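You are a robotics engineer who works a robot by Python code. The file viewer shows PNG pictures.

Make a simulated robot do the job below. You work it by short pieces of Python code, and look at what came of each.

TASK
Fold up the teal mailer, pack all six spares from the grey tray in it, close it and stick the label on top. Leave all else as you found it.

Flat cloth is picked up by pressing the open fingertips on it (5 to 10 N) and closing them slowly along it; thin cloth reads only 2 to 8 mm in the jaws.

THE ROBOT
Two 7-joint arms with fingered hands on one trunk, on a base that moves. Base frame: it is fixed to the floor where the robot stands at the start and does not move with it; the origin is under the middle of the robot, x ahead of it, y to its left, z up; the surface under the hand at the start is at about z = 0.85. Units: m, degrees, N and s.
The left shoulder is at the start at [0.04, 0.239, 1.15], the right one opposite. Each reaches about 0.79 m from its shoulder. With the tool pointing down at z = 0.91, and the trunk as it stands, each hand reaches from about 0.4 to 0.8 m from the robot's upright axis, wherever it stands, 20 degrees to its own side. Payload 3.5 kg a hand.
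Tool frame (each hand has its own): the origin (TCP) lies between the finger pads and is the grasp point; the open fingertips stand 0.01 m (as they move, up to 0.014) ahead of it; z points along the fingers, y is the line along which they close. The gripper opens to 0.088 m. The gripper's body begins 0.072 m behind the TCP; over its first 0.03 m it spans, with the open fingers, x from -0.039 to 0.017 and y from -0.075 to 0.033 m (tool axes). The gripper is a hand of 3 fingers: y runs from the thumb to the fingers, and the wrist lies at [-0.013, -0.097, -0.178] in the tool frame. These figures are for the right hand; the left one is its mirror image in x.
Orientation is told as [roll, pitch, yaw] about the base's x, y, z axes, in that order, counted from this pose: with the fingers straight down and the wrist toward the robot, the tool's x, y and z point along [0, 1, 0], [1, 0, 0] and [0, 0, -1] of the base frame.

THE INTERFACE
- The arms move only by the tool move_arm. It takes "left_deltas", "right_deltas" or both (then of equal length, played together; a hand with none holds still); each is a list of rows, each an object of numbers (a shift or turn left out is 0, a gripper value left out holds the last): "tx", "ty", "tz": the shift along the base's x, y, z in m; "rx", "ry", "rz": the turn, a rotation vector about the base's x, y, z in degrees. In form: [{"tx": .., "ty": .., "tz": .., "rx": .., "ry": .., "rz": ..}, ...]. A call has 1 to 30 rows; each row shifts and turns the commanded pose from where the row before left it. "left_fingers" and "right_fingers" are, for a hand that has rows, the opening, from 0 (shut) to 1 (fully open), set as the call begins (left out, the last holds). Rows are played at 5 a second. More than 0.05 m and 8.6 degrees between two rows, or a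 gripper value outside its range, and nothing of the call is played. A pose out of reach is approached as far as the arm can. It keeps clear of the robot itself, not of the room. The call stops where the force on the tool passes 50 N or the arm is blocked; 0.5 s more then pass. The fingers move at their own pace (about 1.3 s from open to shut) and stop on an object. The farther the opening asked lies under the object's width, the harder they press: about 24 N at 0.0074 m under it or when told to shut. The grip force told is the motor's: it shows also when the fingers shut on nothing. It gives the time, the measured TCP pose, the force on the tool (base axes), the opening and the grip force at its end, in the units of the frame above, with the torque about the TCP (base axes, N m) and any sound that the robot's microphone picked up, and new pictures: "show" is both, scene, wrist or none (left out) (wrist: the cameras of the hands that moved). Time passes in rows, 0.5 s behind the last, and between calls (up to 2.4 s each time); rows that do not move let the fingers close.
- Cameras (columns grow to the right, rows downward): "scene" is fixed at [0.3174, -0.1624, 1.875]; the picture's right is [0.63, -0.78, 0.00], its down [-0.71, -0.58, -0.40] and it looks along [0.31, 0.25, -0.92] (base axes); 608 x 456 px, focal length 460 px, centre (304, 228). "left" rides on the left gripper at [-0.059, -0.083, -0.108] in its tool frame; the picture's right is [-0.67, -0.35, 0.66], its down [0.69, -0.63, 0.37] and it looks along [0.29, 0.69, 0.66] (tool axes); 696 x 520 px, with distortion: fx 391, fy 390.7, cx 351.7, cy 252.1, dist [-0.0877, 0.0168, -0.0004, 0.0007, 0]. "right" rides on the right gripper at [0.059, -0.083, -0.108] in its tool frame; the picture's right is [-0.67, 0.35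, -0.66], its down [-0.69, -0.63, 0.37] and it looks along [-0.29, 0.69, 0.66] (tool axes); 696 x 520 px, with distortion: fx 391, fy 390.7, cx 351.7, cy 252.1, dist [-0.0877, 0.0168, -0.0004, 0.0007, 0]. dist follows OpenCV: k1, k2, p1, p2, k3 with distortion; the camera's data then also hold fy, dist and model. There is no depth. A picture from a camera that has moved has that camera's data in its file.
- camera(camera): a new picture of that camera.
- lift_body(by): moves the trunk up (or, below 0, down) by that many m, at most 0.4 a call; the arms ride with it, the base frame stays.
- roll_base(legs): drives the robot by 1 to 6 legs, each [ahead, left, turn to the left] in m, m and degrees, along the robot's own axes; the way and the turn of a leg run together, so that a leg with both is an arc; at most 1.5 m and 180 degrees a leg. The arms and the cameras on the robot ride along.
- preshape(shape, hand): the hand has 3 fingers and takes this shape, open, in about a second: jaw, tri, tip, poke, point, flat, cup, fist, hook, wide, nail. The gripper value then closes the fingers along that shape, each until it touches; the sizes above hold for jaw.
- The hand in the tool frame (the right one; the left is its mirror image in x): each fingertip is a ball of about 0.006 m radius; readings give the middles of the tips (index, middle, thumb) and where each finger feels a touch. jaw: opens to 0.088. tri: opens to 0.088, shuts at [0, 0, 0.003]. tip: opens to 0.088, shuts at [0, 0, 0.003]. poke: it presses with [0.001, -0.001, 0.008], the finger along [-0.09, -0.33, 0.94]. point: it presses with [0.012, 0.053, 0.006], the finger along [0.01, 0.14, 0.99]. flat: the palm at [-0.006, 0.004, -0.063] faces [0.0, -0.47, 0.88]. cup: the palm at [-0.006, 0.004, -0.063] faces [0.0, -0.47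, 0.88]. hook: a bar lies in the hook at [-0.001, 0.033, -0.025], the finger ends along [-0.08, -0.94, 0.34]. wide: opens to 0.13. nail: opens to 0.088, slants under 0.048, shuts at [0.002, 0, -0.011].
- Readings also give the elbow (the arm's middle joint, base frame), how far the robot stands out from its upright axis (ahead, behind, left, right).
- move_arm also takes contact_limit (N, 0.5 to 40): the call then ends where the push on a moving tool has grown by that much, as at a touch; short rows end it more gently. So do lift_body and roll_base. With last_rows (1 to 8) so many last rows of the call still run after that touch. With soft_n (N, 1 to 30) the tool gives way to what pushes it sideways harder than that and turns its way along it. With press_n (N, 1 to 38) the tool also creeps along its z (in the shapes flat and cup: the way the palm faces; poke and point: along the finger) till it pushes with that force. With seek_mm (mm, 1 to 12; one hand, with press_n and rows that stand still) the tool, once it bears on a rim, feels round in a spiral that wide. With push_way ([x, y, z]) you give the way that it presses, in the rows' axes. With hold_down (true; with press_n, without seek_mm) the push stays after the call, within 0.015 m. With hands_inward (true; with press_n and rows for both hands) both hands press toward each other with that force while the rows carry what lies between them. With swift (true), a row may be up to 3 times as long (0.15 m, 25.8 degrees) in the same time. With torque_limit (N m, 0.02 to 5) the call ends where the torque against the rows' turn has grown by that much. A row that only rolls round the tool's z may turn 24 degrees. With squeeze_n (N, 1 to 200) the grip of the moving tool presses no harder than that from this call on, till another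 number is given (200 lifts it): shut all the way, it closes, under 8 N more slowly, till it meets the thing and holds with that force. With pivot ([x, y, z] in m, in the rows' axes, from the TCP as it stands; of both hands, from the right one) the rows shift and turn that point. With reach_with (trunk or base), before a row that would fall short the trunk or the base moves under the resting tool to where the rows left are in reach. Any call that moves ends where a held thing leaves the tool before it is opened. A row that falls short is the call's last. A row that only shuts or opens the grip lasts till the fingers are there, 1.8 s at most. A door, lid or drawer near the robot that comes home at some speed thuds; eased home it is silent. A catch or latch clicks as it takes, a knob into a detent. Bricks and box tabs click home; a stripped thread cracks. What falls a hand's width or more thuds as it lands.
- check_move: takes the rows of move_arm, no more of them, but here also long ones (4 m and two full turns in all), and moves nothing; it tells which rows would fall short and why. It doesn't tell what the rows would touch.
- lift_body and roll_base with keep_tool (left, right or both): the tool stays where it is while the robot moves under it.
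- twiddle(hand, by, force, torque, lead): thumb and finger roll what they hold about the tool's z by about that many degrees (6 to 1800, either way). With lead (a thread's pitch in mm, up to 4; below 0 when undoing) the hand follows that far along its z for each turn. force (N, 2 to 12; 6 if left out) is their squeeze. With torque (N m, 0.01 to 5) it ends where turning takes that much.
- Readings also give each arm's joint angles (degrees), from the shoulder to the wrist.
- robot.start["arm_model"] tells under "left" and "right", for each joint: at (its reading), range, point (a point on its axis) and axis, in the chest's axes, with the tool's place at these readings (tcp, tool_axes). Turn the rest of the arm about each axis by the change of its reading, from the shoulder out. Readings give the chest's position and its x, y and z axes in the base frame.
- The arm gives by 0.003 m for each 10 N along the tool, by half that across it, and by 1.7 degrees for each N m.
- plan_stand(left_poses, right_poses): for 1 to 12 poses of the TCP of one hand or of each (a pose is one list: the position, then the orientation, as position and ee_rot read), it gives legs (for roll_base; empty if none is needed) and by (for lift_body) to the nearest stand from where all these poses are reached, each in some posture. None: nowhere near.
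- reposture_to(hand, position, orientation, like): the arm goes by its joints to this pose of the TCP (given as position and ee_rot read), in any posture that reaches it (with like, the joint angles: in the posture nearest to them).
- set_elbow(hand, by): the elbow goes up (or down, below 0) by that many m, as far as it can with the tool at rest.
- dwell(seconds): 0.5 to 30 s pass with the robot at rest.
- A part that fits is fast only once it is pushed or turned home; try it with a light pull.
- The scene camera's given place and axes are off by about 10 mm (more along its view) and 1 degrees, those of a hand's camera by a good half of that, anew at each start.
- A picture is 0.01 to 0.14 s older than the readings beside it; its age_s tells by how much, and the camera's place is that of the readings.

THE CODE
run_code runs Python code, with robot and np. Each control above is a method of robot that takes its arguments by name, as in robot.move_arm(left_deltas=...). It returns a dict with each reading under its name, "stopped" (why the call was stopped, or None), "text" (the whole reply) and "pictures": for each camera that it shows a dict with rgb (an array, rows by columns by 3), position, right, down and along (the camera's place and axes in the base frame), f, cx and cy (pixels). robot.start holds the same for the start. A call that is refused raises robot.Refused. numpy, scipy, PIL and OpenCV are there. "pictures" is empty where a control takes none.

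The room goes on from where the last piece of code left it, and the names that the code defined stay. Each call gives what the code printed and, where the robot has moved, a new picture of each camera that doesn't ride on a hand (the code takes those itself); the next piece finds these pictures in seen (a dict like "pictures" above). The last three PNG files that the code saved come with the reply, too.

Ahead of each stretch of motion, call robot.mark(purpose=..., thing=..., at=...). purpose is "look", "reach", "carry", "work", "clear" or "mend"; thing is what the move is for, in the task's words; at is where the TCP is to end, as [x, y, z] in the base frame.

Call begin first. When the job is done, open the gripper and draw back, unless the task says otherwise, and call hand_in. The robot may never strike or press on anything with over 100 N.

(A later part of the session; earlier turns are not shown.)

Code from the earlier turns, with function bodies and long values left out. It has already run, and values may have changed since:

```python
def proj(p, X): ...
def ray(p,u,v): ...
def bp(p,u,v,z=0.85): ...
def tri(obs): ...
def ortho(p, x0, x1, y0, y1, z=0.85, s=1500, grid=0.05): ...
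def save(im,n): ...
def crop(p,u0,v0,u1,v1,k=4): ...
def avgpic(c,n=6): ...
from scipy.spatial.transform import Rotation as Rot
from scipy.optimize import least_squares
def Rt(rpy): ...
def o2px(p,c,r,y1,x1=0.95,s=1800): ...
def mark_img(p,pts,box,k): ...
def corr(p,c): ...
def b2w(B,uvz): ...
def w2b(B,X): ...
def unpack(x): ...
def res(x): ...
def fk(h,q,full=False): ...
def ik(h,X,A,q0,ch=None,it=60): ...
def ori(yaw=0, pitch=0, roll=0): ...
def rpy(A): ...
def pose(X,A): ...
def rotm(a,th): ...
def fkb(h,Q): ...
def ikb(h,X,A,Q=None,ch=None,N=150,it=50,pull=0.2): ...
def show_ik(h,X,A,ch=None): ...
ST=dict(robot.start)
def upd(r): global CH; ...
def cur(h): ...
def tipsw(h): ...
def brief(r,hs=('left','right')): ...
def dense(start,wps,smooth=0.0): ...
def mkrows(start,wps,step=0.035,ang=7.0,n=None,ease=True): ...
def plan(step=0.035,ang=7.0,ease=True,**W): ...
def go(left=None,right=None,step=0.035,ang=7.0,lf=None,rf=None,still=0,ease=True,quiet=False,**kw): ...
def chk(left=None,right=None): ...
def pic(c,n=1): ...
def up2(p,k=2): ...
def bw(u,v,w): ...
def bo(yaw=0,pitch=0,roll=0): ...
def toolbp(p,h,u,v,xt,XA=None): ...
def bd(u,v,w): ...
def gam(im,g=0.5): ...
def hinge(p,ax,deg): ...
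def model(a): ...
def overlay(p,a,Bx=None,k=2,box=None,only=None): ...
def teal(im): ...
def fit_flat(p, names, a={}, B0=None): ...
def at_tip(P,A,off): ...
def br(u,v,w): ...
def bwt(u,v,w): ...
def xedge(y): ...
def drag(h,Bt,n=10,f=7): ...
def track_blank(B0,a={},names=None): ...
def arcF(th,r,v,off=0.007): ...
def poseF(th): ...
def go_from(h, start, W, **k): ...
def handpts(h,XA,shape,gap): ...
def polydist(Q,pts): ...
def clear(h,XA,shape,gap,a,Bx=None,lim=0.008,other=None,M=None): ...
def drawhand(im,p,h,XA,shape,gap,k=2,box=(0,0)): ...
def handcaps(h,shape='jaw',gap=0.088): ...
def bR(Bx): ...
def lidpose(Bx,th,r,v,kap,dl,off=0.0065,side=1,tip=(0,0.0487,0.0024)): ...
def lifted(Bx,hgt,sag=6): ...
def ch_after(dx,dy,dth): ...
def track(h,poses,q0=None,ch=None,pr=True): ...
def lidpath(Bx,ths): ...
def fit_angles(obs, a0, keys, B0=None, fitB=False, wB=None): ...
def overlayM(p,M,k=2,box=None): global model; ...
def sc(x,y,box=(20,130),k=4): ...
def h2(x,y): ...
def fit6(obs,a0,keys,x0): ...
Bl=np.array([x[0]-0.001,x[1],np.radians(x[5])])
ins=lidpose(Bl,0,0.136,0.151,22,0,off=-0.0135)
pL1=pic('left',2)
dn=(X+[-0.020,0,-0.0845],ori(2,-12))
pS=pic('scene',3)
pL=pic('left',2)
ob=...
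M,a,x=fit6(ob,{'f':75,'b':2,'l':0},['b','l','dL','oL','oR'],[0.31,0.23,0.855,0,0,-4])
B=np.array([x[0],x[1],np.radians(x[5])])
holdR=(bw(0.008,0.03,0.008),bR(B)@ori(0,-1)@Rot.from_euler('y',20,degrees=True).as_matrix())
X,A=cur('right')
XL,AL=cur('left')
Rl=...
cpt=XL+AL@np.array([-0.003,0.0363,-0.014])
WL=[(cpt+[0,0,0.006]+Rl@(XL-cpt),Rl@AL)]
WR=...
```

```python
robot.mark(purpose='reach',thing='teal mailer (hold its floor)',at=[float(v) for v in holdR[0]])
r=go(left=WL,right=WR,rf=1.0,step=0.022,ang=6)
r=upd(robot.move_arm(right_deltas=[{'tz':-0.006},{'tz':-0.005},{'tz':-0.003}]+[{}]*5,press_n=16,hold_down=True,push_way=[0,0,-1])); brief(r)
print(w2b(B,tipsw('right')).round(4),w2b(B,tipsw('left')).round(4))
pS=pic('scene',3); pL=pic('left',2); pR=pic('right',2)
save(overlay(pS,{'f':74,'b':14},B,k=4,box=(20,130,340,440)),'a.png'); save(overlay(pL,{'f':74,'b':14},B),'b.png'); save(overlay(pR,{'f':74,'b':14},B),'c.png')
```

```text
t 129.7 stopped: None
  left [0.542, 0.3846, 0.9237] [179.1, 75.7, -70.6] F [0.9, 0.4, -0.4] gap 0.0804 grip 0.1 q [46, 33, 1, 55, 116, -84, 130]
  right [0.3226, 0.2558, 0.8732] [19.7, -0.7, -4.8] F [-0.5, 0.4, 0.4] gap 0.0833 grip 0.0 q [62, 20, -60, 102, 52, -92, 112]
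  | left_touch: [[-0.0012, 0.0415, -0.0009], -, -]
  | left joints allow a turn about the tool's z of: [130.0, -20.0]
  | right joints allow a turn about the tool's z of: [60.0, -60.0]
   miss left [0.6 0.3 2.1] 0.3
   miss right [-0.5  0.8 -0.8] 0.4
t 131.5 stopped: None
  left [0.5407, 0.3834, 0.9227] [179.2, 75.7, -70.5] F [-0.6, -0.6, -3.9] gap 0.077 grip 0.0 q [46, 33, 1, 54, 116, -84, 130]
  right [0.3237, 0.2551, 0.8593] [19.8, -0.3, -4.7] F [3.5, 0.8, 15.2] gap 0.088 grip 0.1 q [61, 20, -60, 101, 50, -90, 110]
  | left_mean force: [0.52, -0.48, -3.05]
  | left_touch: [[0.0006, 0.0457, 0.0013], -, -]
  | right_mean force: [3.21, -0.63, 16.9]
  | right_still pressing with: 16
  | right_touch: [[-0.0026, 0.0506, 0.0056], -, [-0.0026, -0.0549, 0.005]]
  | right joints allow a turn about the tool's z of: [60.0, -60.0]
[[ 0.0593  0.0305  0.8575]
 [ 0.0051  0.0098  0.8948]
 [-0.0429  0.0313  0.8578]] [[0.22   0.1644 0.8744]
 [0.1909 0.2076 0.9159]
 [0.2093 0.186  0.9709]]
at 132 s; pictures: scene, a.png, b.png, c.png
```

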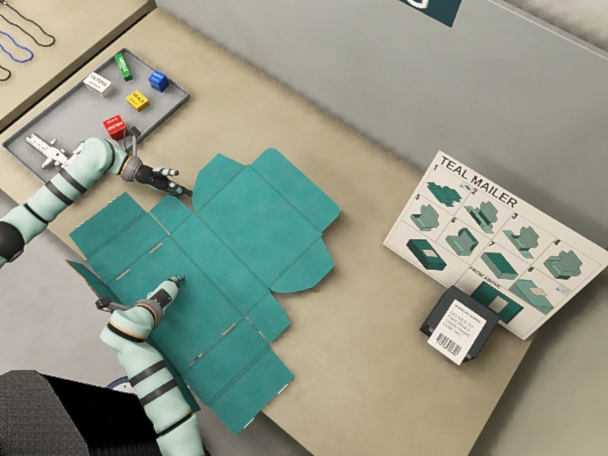

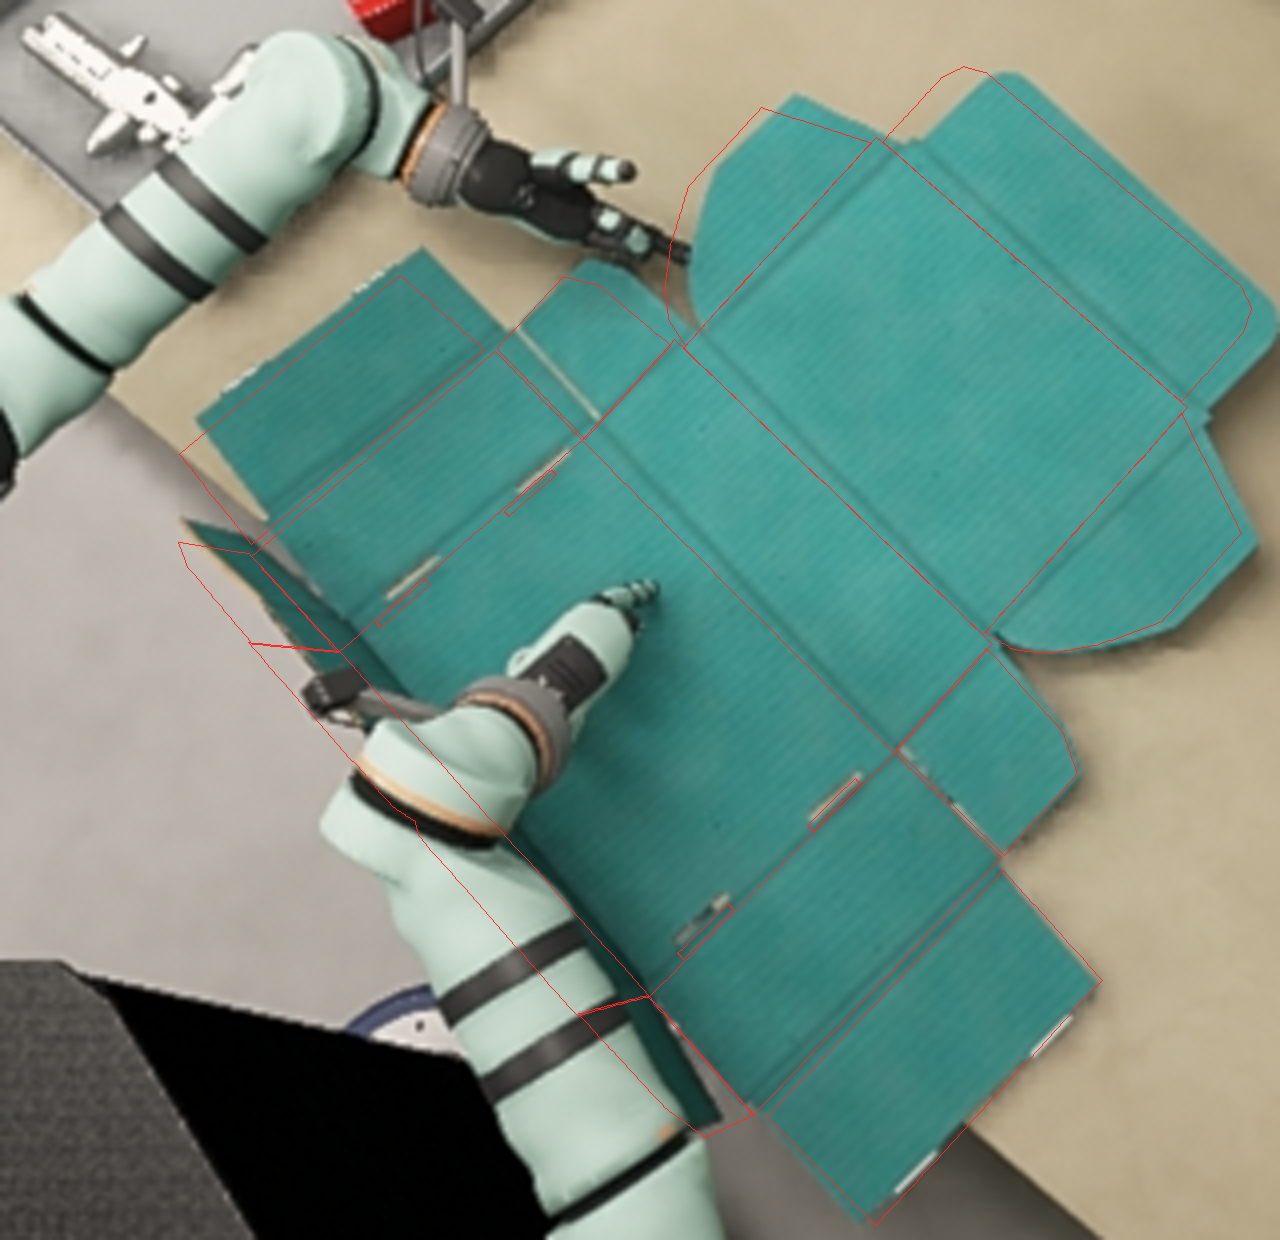

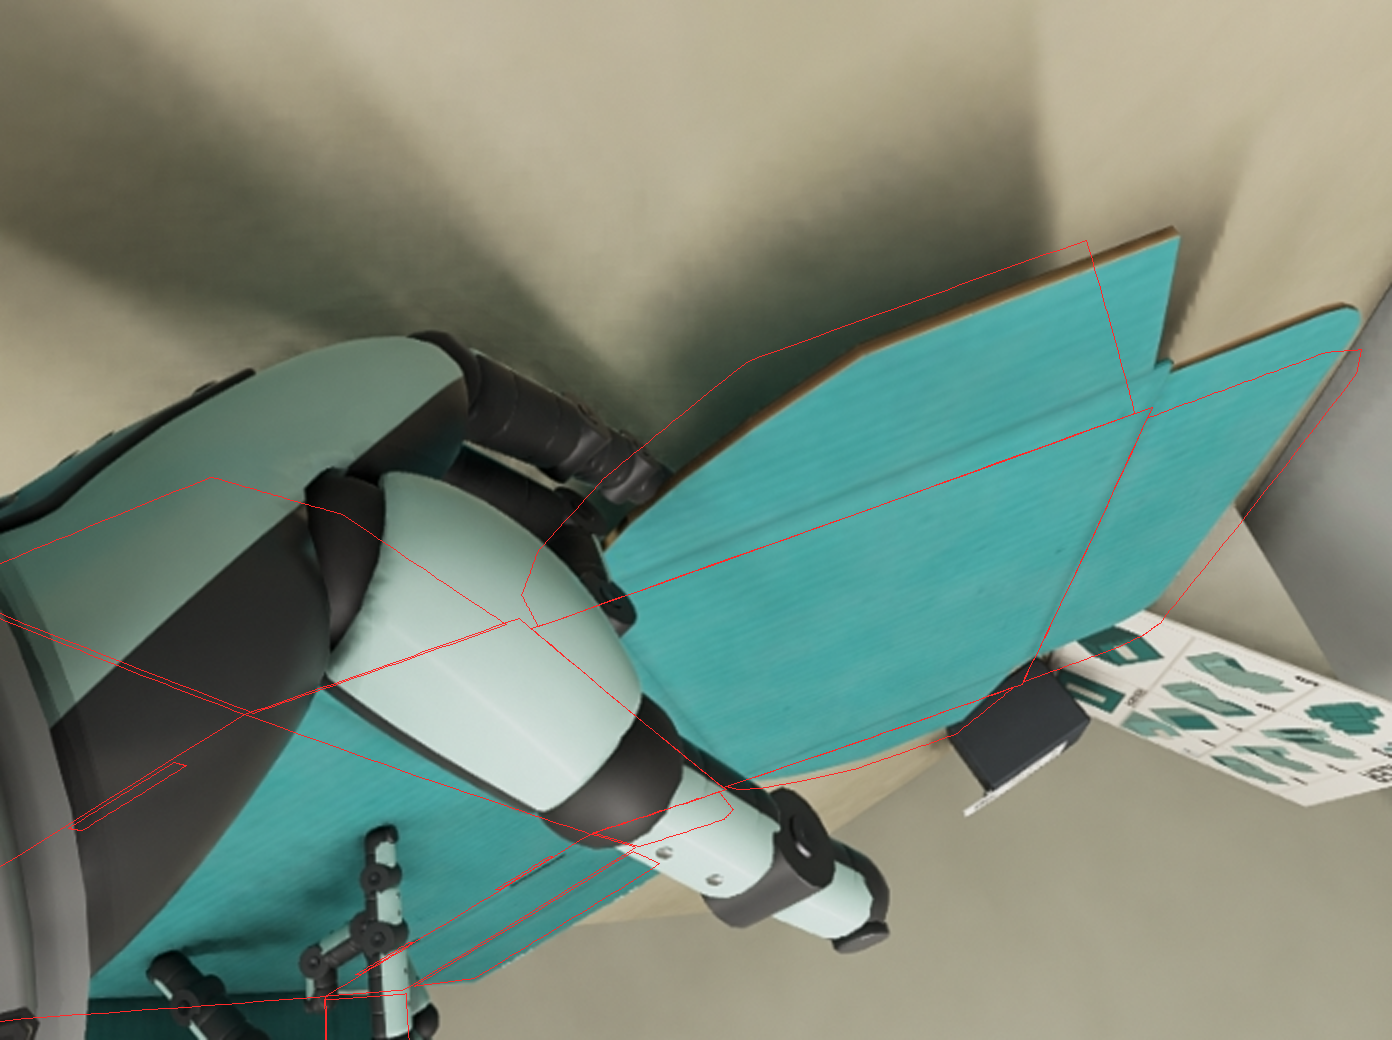

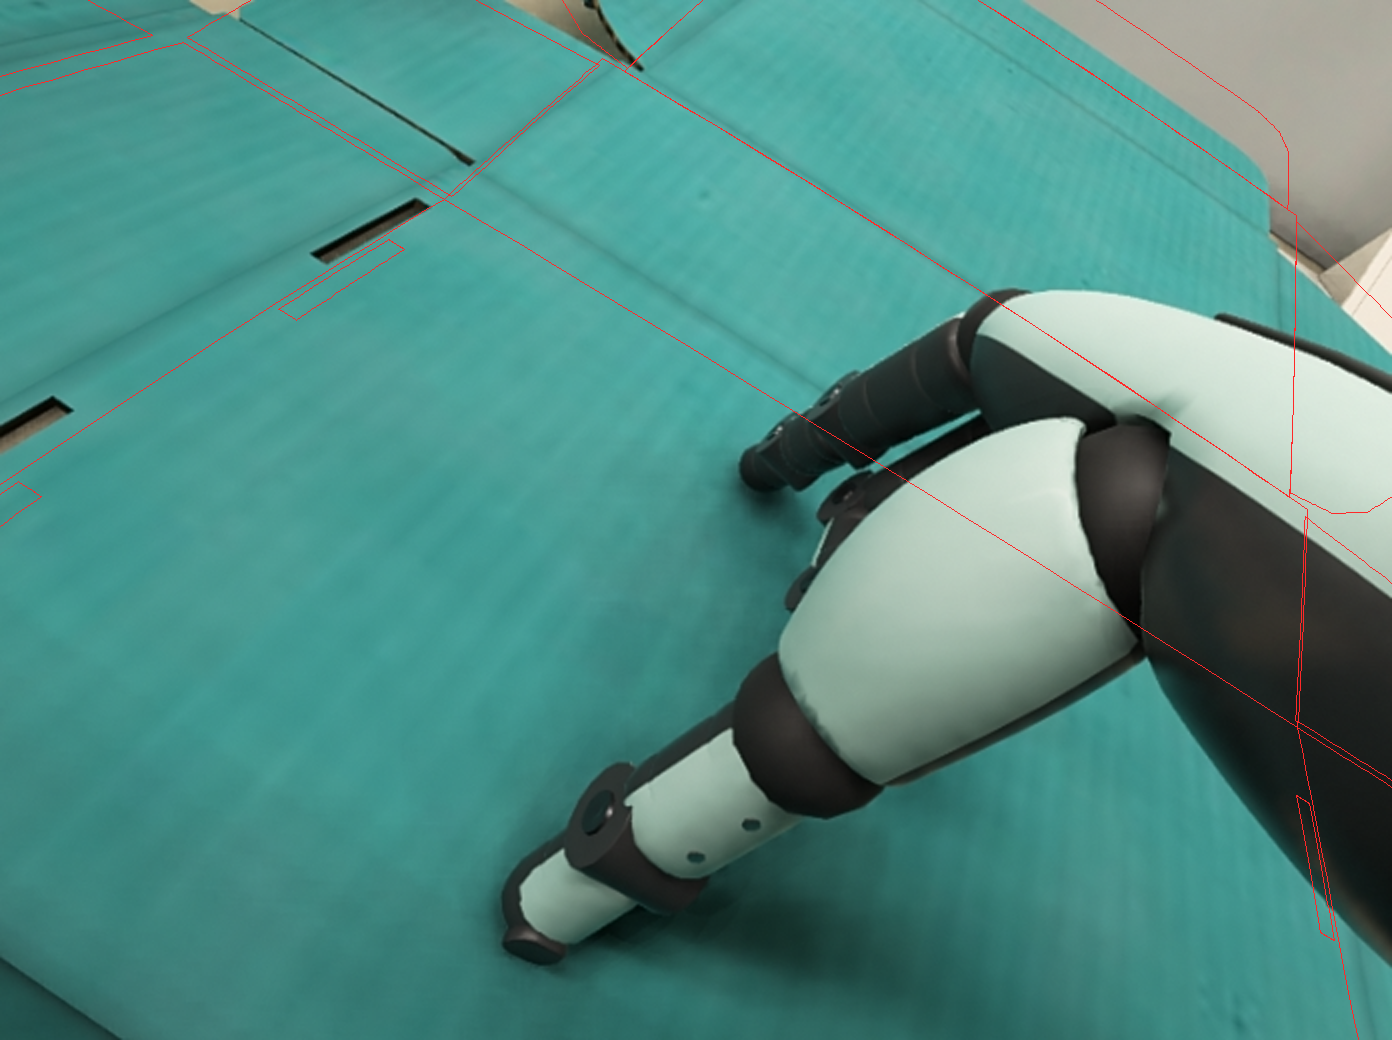

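```python
def fit3(obs,a0,keys,B0,reg=0.03):
    def f(x):
        a=dict(a0);a.update(zip(keys,x[3:])); M=model(a); Bx=[x[0],x[1],np.radians(x[2])]
        r=[(proj(p,b2w(Bx,M[n][i]))[0]-uv)*(1 if p['name']=='scene' else 0.3) for p,n,i,uv in obs]
        return np.r_[np.concatenate(r),reg*(x[3:]-[a0.get(k,0) for k in keys]),(x[:2]-B0[:2])*20,0.02*(x[2]-np.degrees(B0[2]))]
    s=least_squares(f,np.r_[B0[0],B0[1],np.degrees(B0[2]),[a0.get(k,0) for k in keys]],x_scale=[.001]*2+[1]*(1+len(keys)))
    a=dict(a0);a.update(zip(keys,[float(round(v,1)) for v in s.x[3:]]))
    print(s.x[:2].round(4),round(s.x[2],2),a,'res',np.abs(s.fun[:2*len(obs)].reshape(-1,2)).max(1).round(1)); return a,np.array([s.x[0],s.x[1],np.radians(s.x[2])])
ob=[(pS,'iL',1,sc(197,417)),(pS,'iL',2,sc(423,247)),(pS,'iR',1,sc(864,1226)),(pS,'iR',2,sc(1098,985)),(pS,'base',2,sc(599,418)),(pS,'base',1,sc(900,748)),(pS,'dL',5,sc(797,94)),(pS,'dR',5,sc(1259,545)),(pS,'dR',4,sc(1178,622)),(pS,'lid',0,sc(998,633)),
 (pL,'dL',5,h2(1180,236)),(pL,'dL',4,h2(866,355)),(pL,'lid',2,h2(1167,362)),(pR,'base',2,h2(474,166)),(pR,'lid',3,h2(643,70))]
ang,B=fit3(ob,{'f':75,'b':12,'l':0},['b','l','dL'],B)
print(w2b(B,tipsw('right')).round(4),w2b(B,tipsw('left')).round(4)); print(w2b(B,[xedge(0.25),0.25,0]))
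save(overlay(pL,ang),'b.png')
```

```text
[0.3249 0.2301] -7.31 {'f': 75, 'b': 11.8, 'l': -0.9, 'dL': 12.0} res [2.1 1.9 3.  1.4 1.  1.  0.7 0.8 1.1 1.  1.6 1.1 0.6 1.2 1. ]
[[ 0.0463  0.0273  0.8575]
 [-0.007   0.0042  0.8948]
 [-0.0559  0.0235  0.8578]] [[0.2009 0.1681 0.8744]
 [0.1699 0.21   0.9159]
 [0.1892 0.1892 0.9709]]
[-0.06364858  0.01188962  0.        ]
at 132 s; pictures: b.png
```

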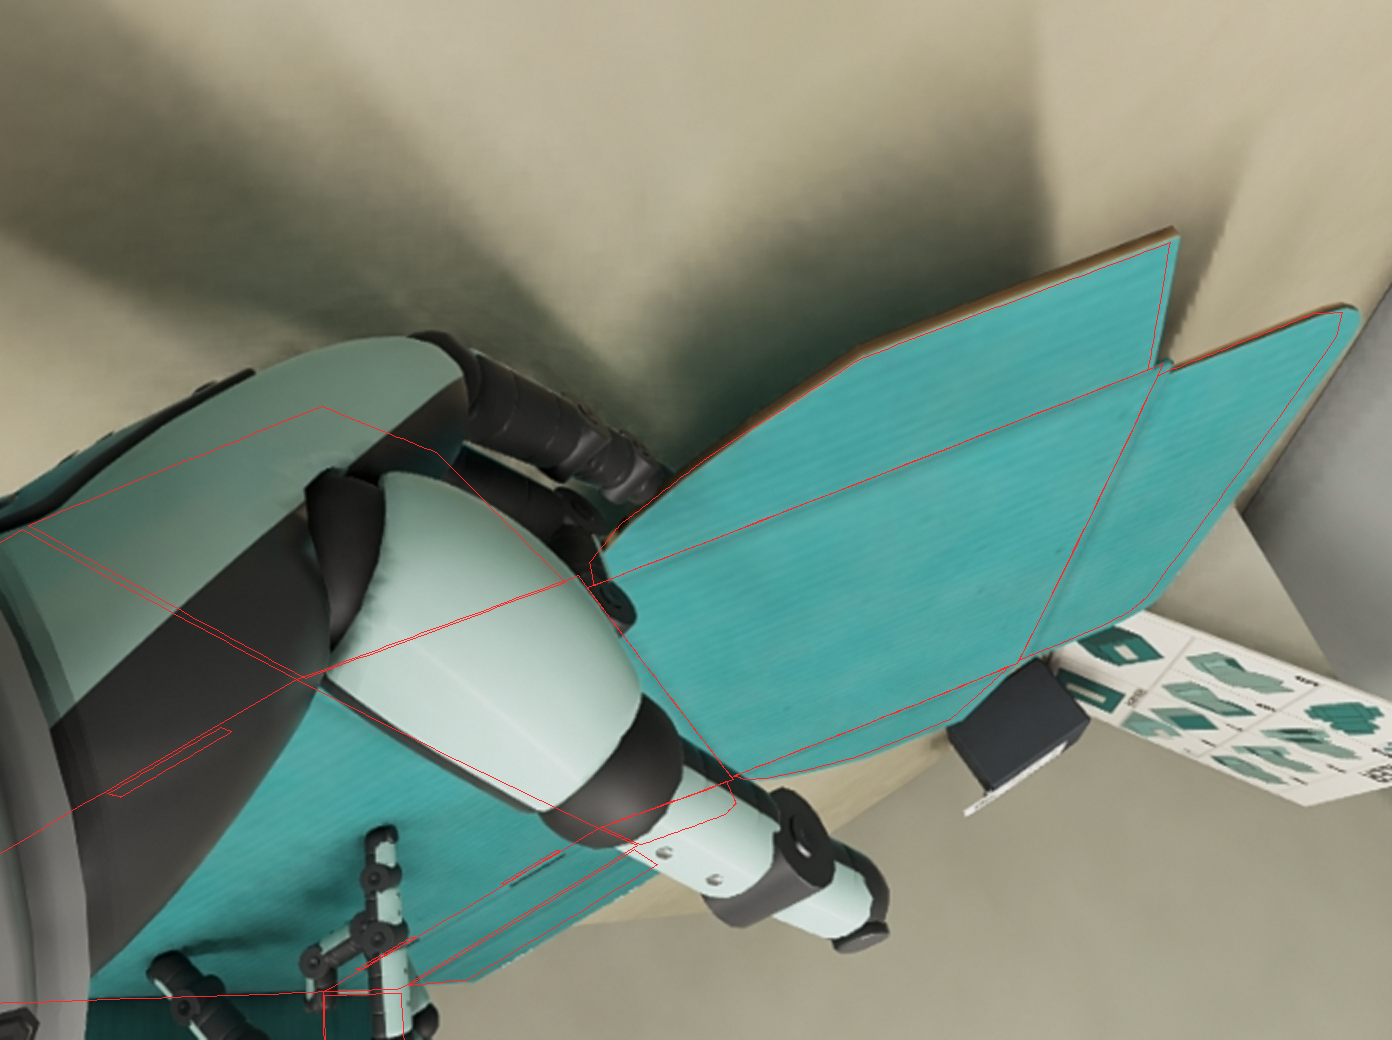

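```python
def lp(th): return lidpose(B,th,np.interp(th,[13,24,60,100],[0.115,0.138,0.135,0.12]),np.interp(th,[13,24,40,75],[0.167,0.162,0.158,0.146]),np.interp(th,[13,30,90,125],[28,24,5,-12]),np.interp(th,[13,30,122],[-9,-14,-20]),off=0.005)
ths=list(range(15,61,3)); W=[lp(t) for t in ths]
print(cur('left')[0],W[0][0],np.degrees(Rot.from_matrix(W[0][1]@cur('left')[1].T).magnitude()))
for t in (15,24,40,60,90,120): print(t,clear('left',lp(t),'tip',0.088,{'f':75,'b':t,'dL':8},other=('right',cur('right'),'tip',0.088),lim=0.004))
robot.mark(purpose='work',thing='teal mailer lid and back wall',at=[float(v) for v in lp(120)[0]])
r=go(left=W,step=0.014,ang=6,still=3)
print(w2b(B,tipsw('left')).round(4),ST['left_fingertips'])
pS=pic('scene',3); pL=pic('left',2); pR=pic('right',2)
a={'f':75,'b':58,'dL':8}
save(overlay(pS,a,B,k=4,box=(20,130,340,440)),'a.png'); save(overlay(pL,a,B),'b.png'); save(overlay(pR,a,B),'c.png')
```

```text
[0.5407 0.3834 0.9227] [0.53628614 0.37983434 0.92176072] 13.675071755487163
15 {'palm/ebL': 2}
24 {'mid/dL': 3}
40 {'mid/dL': 2}
60 {'itip/dL': 3, 'mid/dL': 0}
90 {'itip/dL': 2, 'mid/dL': 0}
120 {'itip/dL': 2, 'mid/dL': -2}
t 135.4 stopped: None
  left [0.4655, 0.3829, 0.9848] [-112.2, 24.7, -23.9] F [2.6, 2.6, -0.8] gap 0.0748 grip 0.0 q [37, 24, 18, 67, 128, -90, 71]
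  | left_mean force: [2.74, 2.78, -0.77]
  | left_touch: [[0.0008, 0.035, 0.0062], [0.0089, 0.0251, -0.0192], -]
  | right_mean force: [1.71, 0.04, 15.4]
  | right_still pressing with: 16
  | right_touch: [[-0.001, 0.0483, 0.0061], -, [-0.0035, -0.0545, 0.0048]]
  | left joints allow a turn about the tool's z of: [70.0, -70.0]
   miss left [-0.7  3.2 -0.3] 0.5
[[0.1539 0.1556 0.9694]
 [0.1186 0.2052 0.9662]
 [0.0767 0.181  1.0055]] [[0.0002, 0.0395, 0.0038], [0.0073, -0.0028, -0.0396], [0.0004, -0.0494, 0.0012]]
at 136 s; pictures: scene, a.png, b.png, c.png
```

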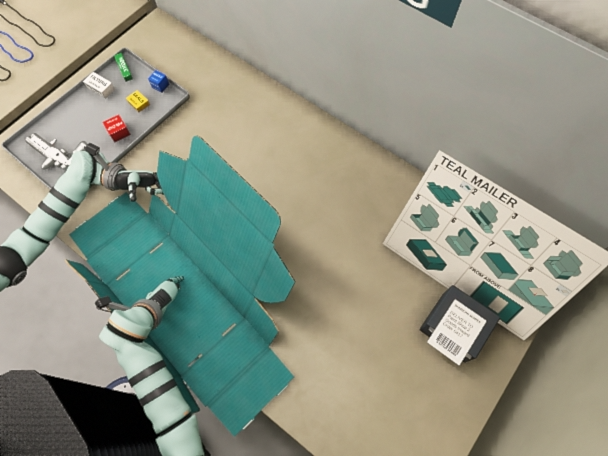

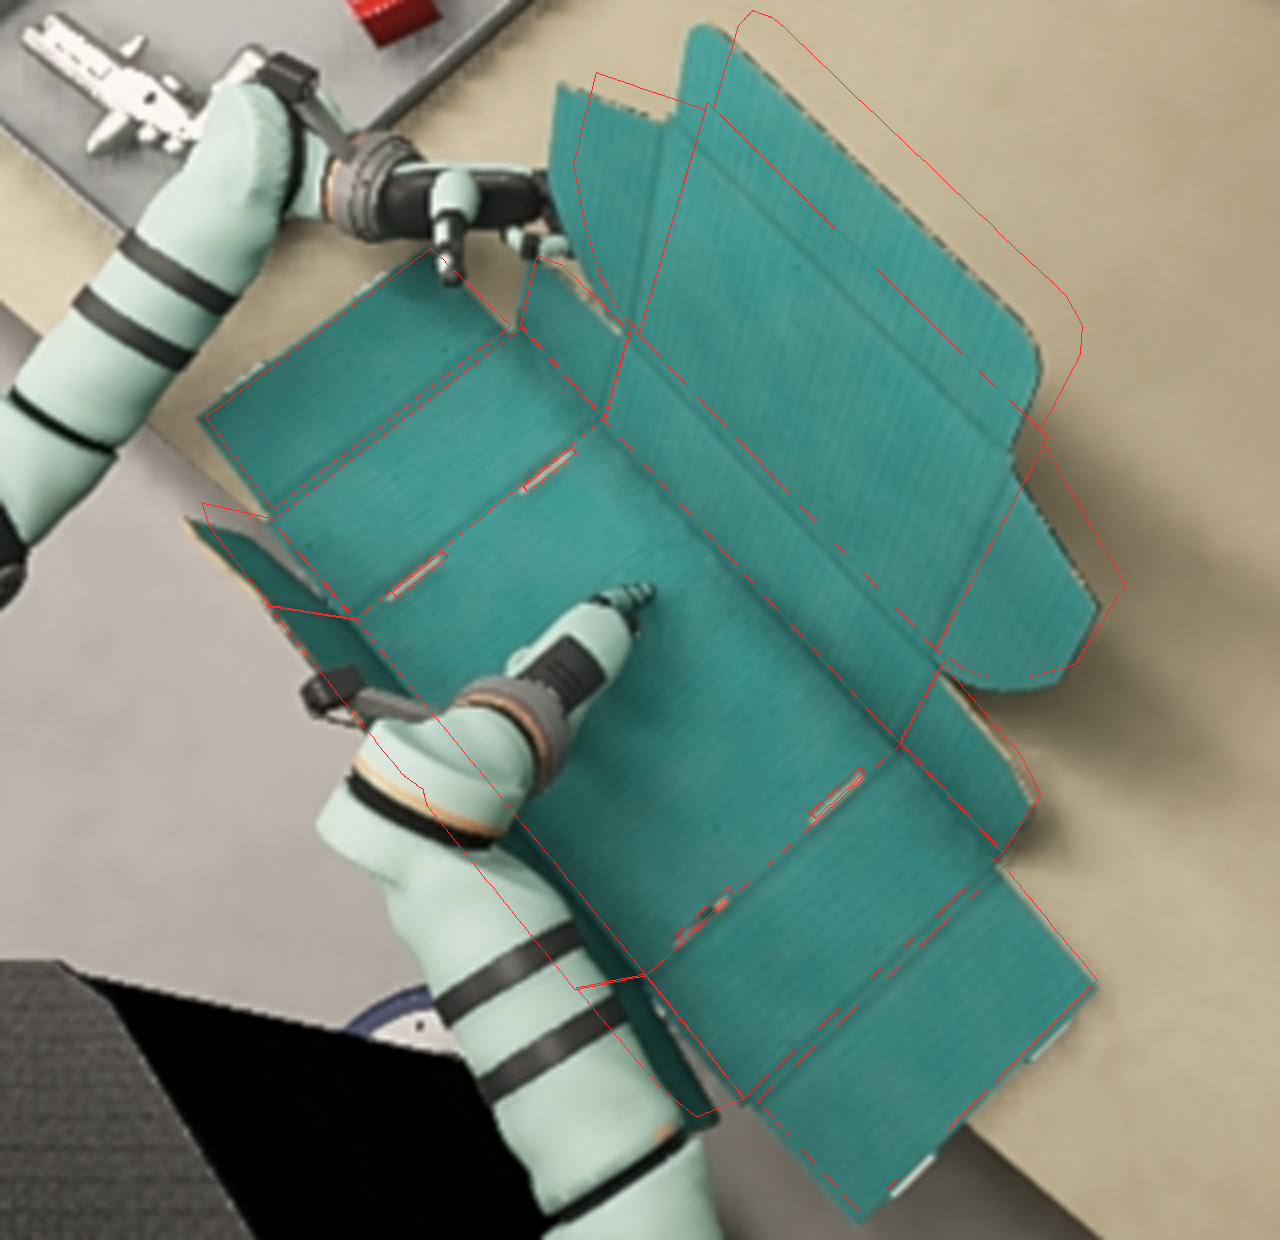

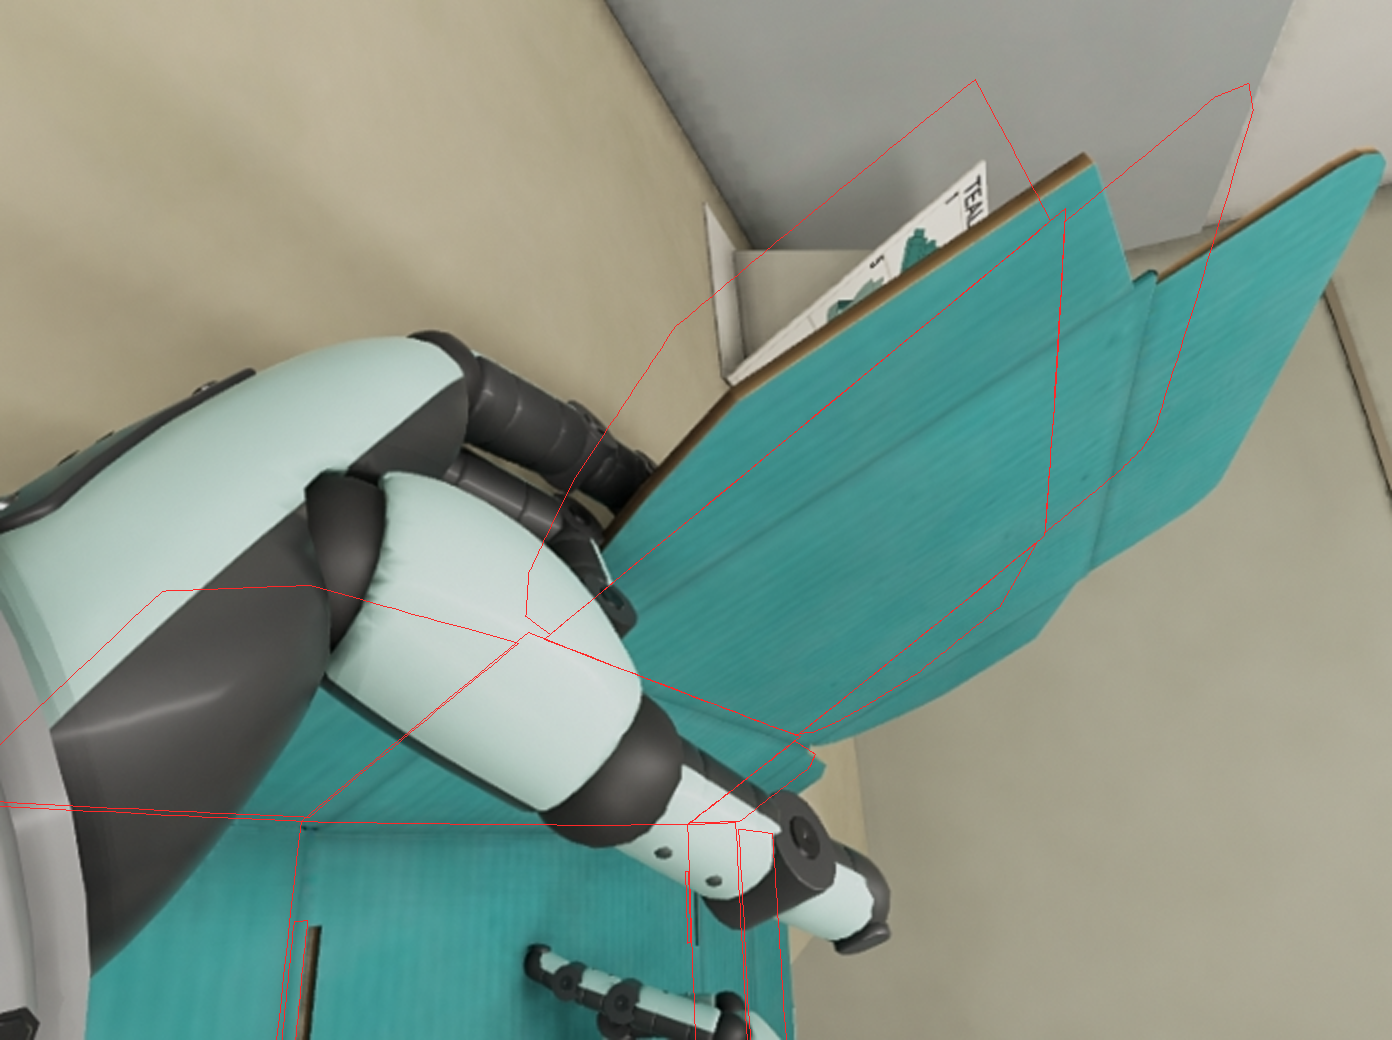

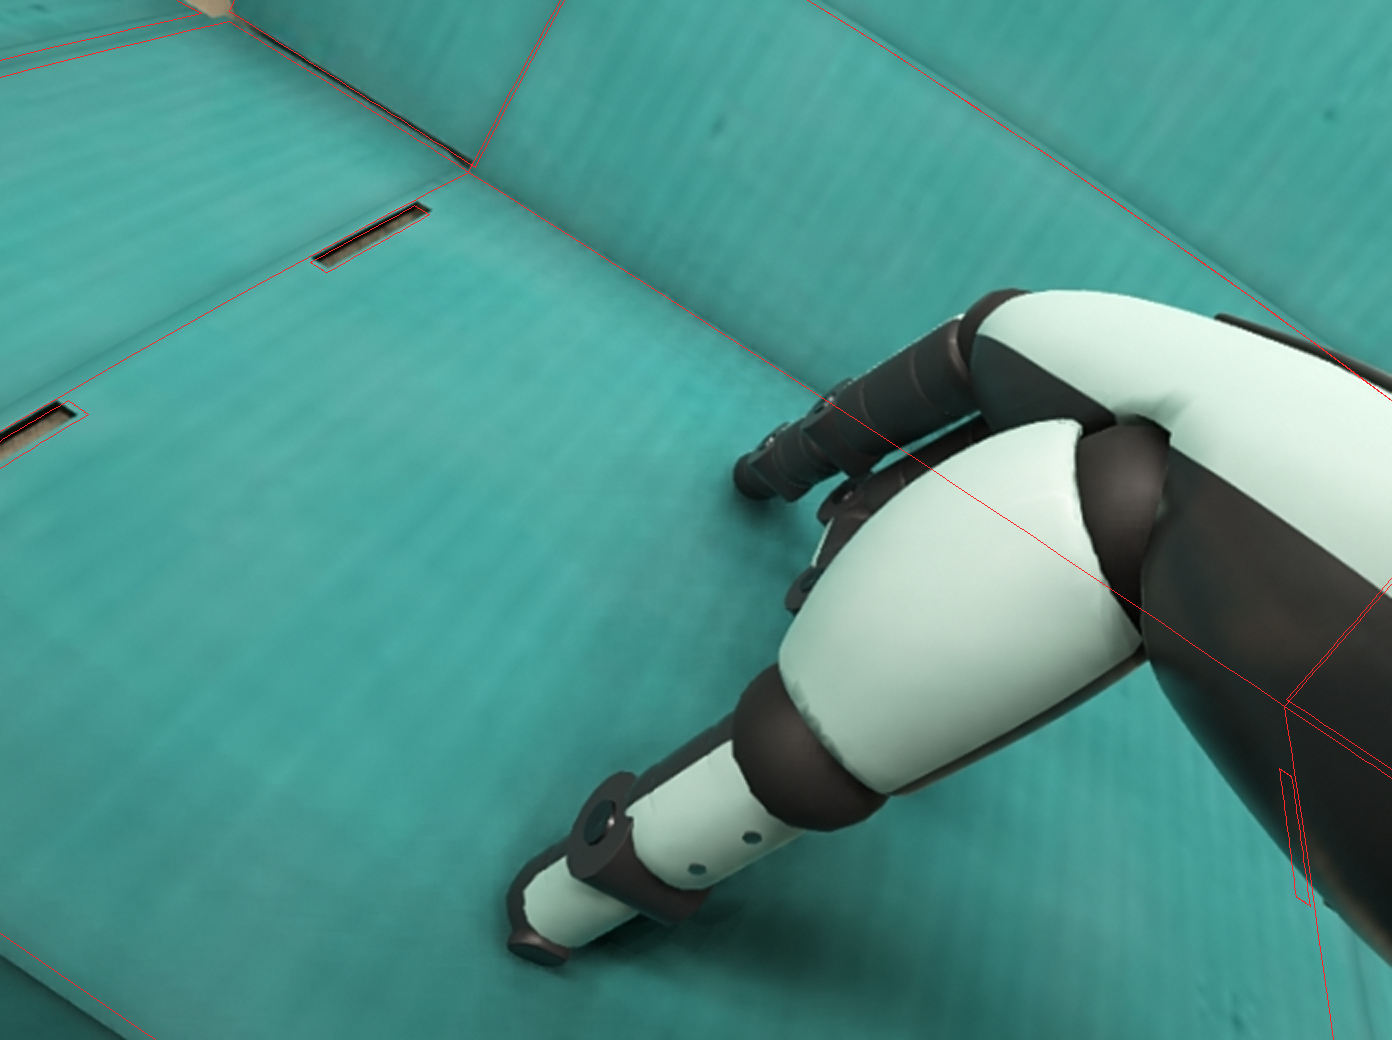

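```python
def lp(th): return lidpose(B,th,np.interp(th,[60,110],[0.135,0.125]),np.interp(th,[60,90],[0.154,0.153]),np.interp(th,[13,30,90,125],[28,24,5,-12]),np.interp(th,[60,122],[-14,-16]),off=0.005)
r=go(left=[lp(t) for t in range(64,121,4)],step=0.016,ang=7,still=3)
print(w2b(B,tipsw('left')).round(4),ST['left_fingertips'])
pS=pic('scene',3); pL=pic('left',2); pR=pic('right',2)
a={'f':75,'b':122,'l':4,'dL':8}
save(overlay(pS,a,B,k=4,box=(20,130,340,440)),'a.png'); save(overlay(pL,a,B),'b.png'); save(overlay(pR,a,B),'c.png')
```

```text
t 141.0 stopped: None
  left [0.3362, 0.3981, 0.9426] [-72.3, -25.8, -24.8] F [0.7, 2.1, -0.9] gap 0.0755 grip 0.0 q [21, 12, 30, 94, 130, -106, 23]
  | left_mean force: [1.71, 1.76, 0.57]
  | left_touch: [[0.0005, 0.0366, 0.0057], [0.0061, 0.0262, -0.0206], -]
  | right_mean force: [-0.12, -0.83, 14.97]
  | right_still pressing with: 16
  | right_touch: [[-0.0015, 0.0514, 0.0057], -, [-0.0037, -0.0554, 0.0051]]
  | left joints allow a turn about the tool's z of: [40.0, -150.0]
   miss left [-2.  -0.2  1.7] 0.4
[[ 0.0232  0.1538  0.9586]
 [-0.0036  0.2073  0.9462]
 [-0.0526  0.1804  0.9204]] [[0.0002, 0.0395, 0.0038], [0.0066, -0.0034, -0.0393], [0.0004, -0.0494, 0.0012]]
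at 141 s; pictures: scene, a.png, b.png, c.png
```

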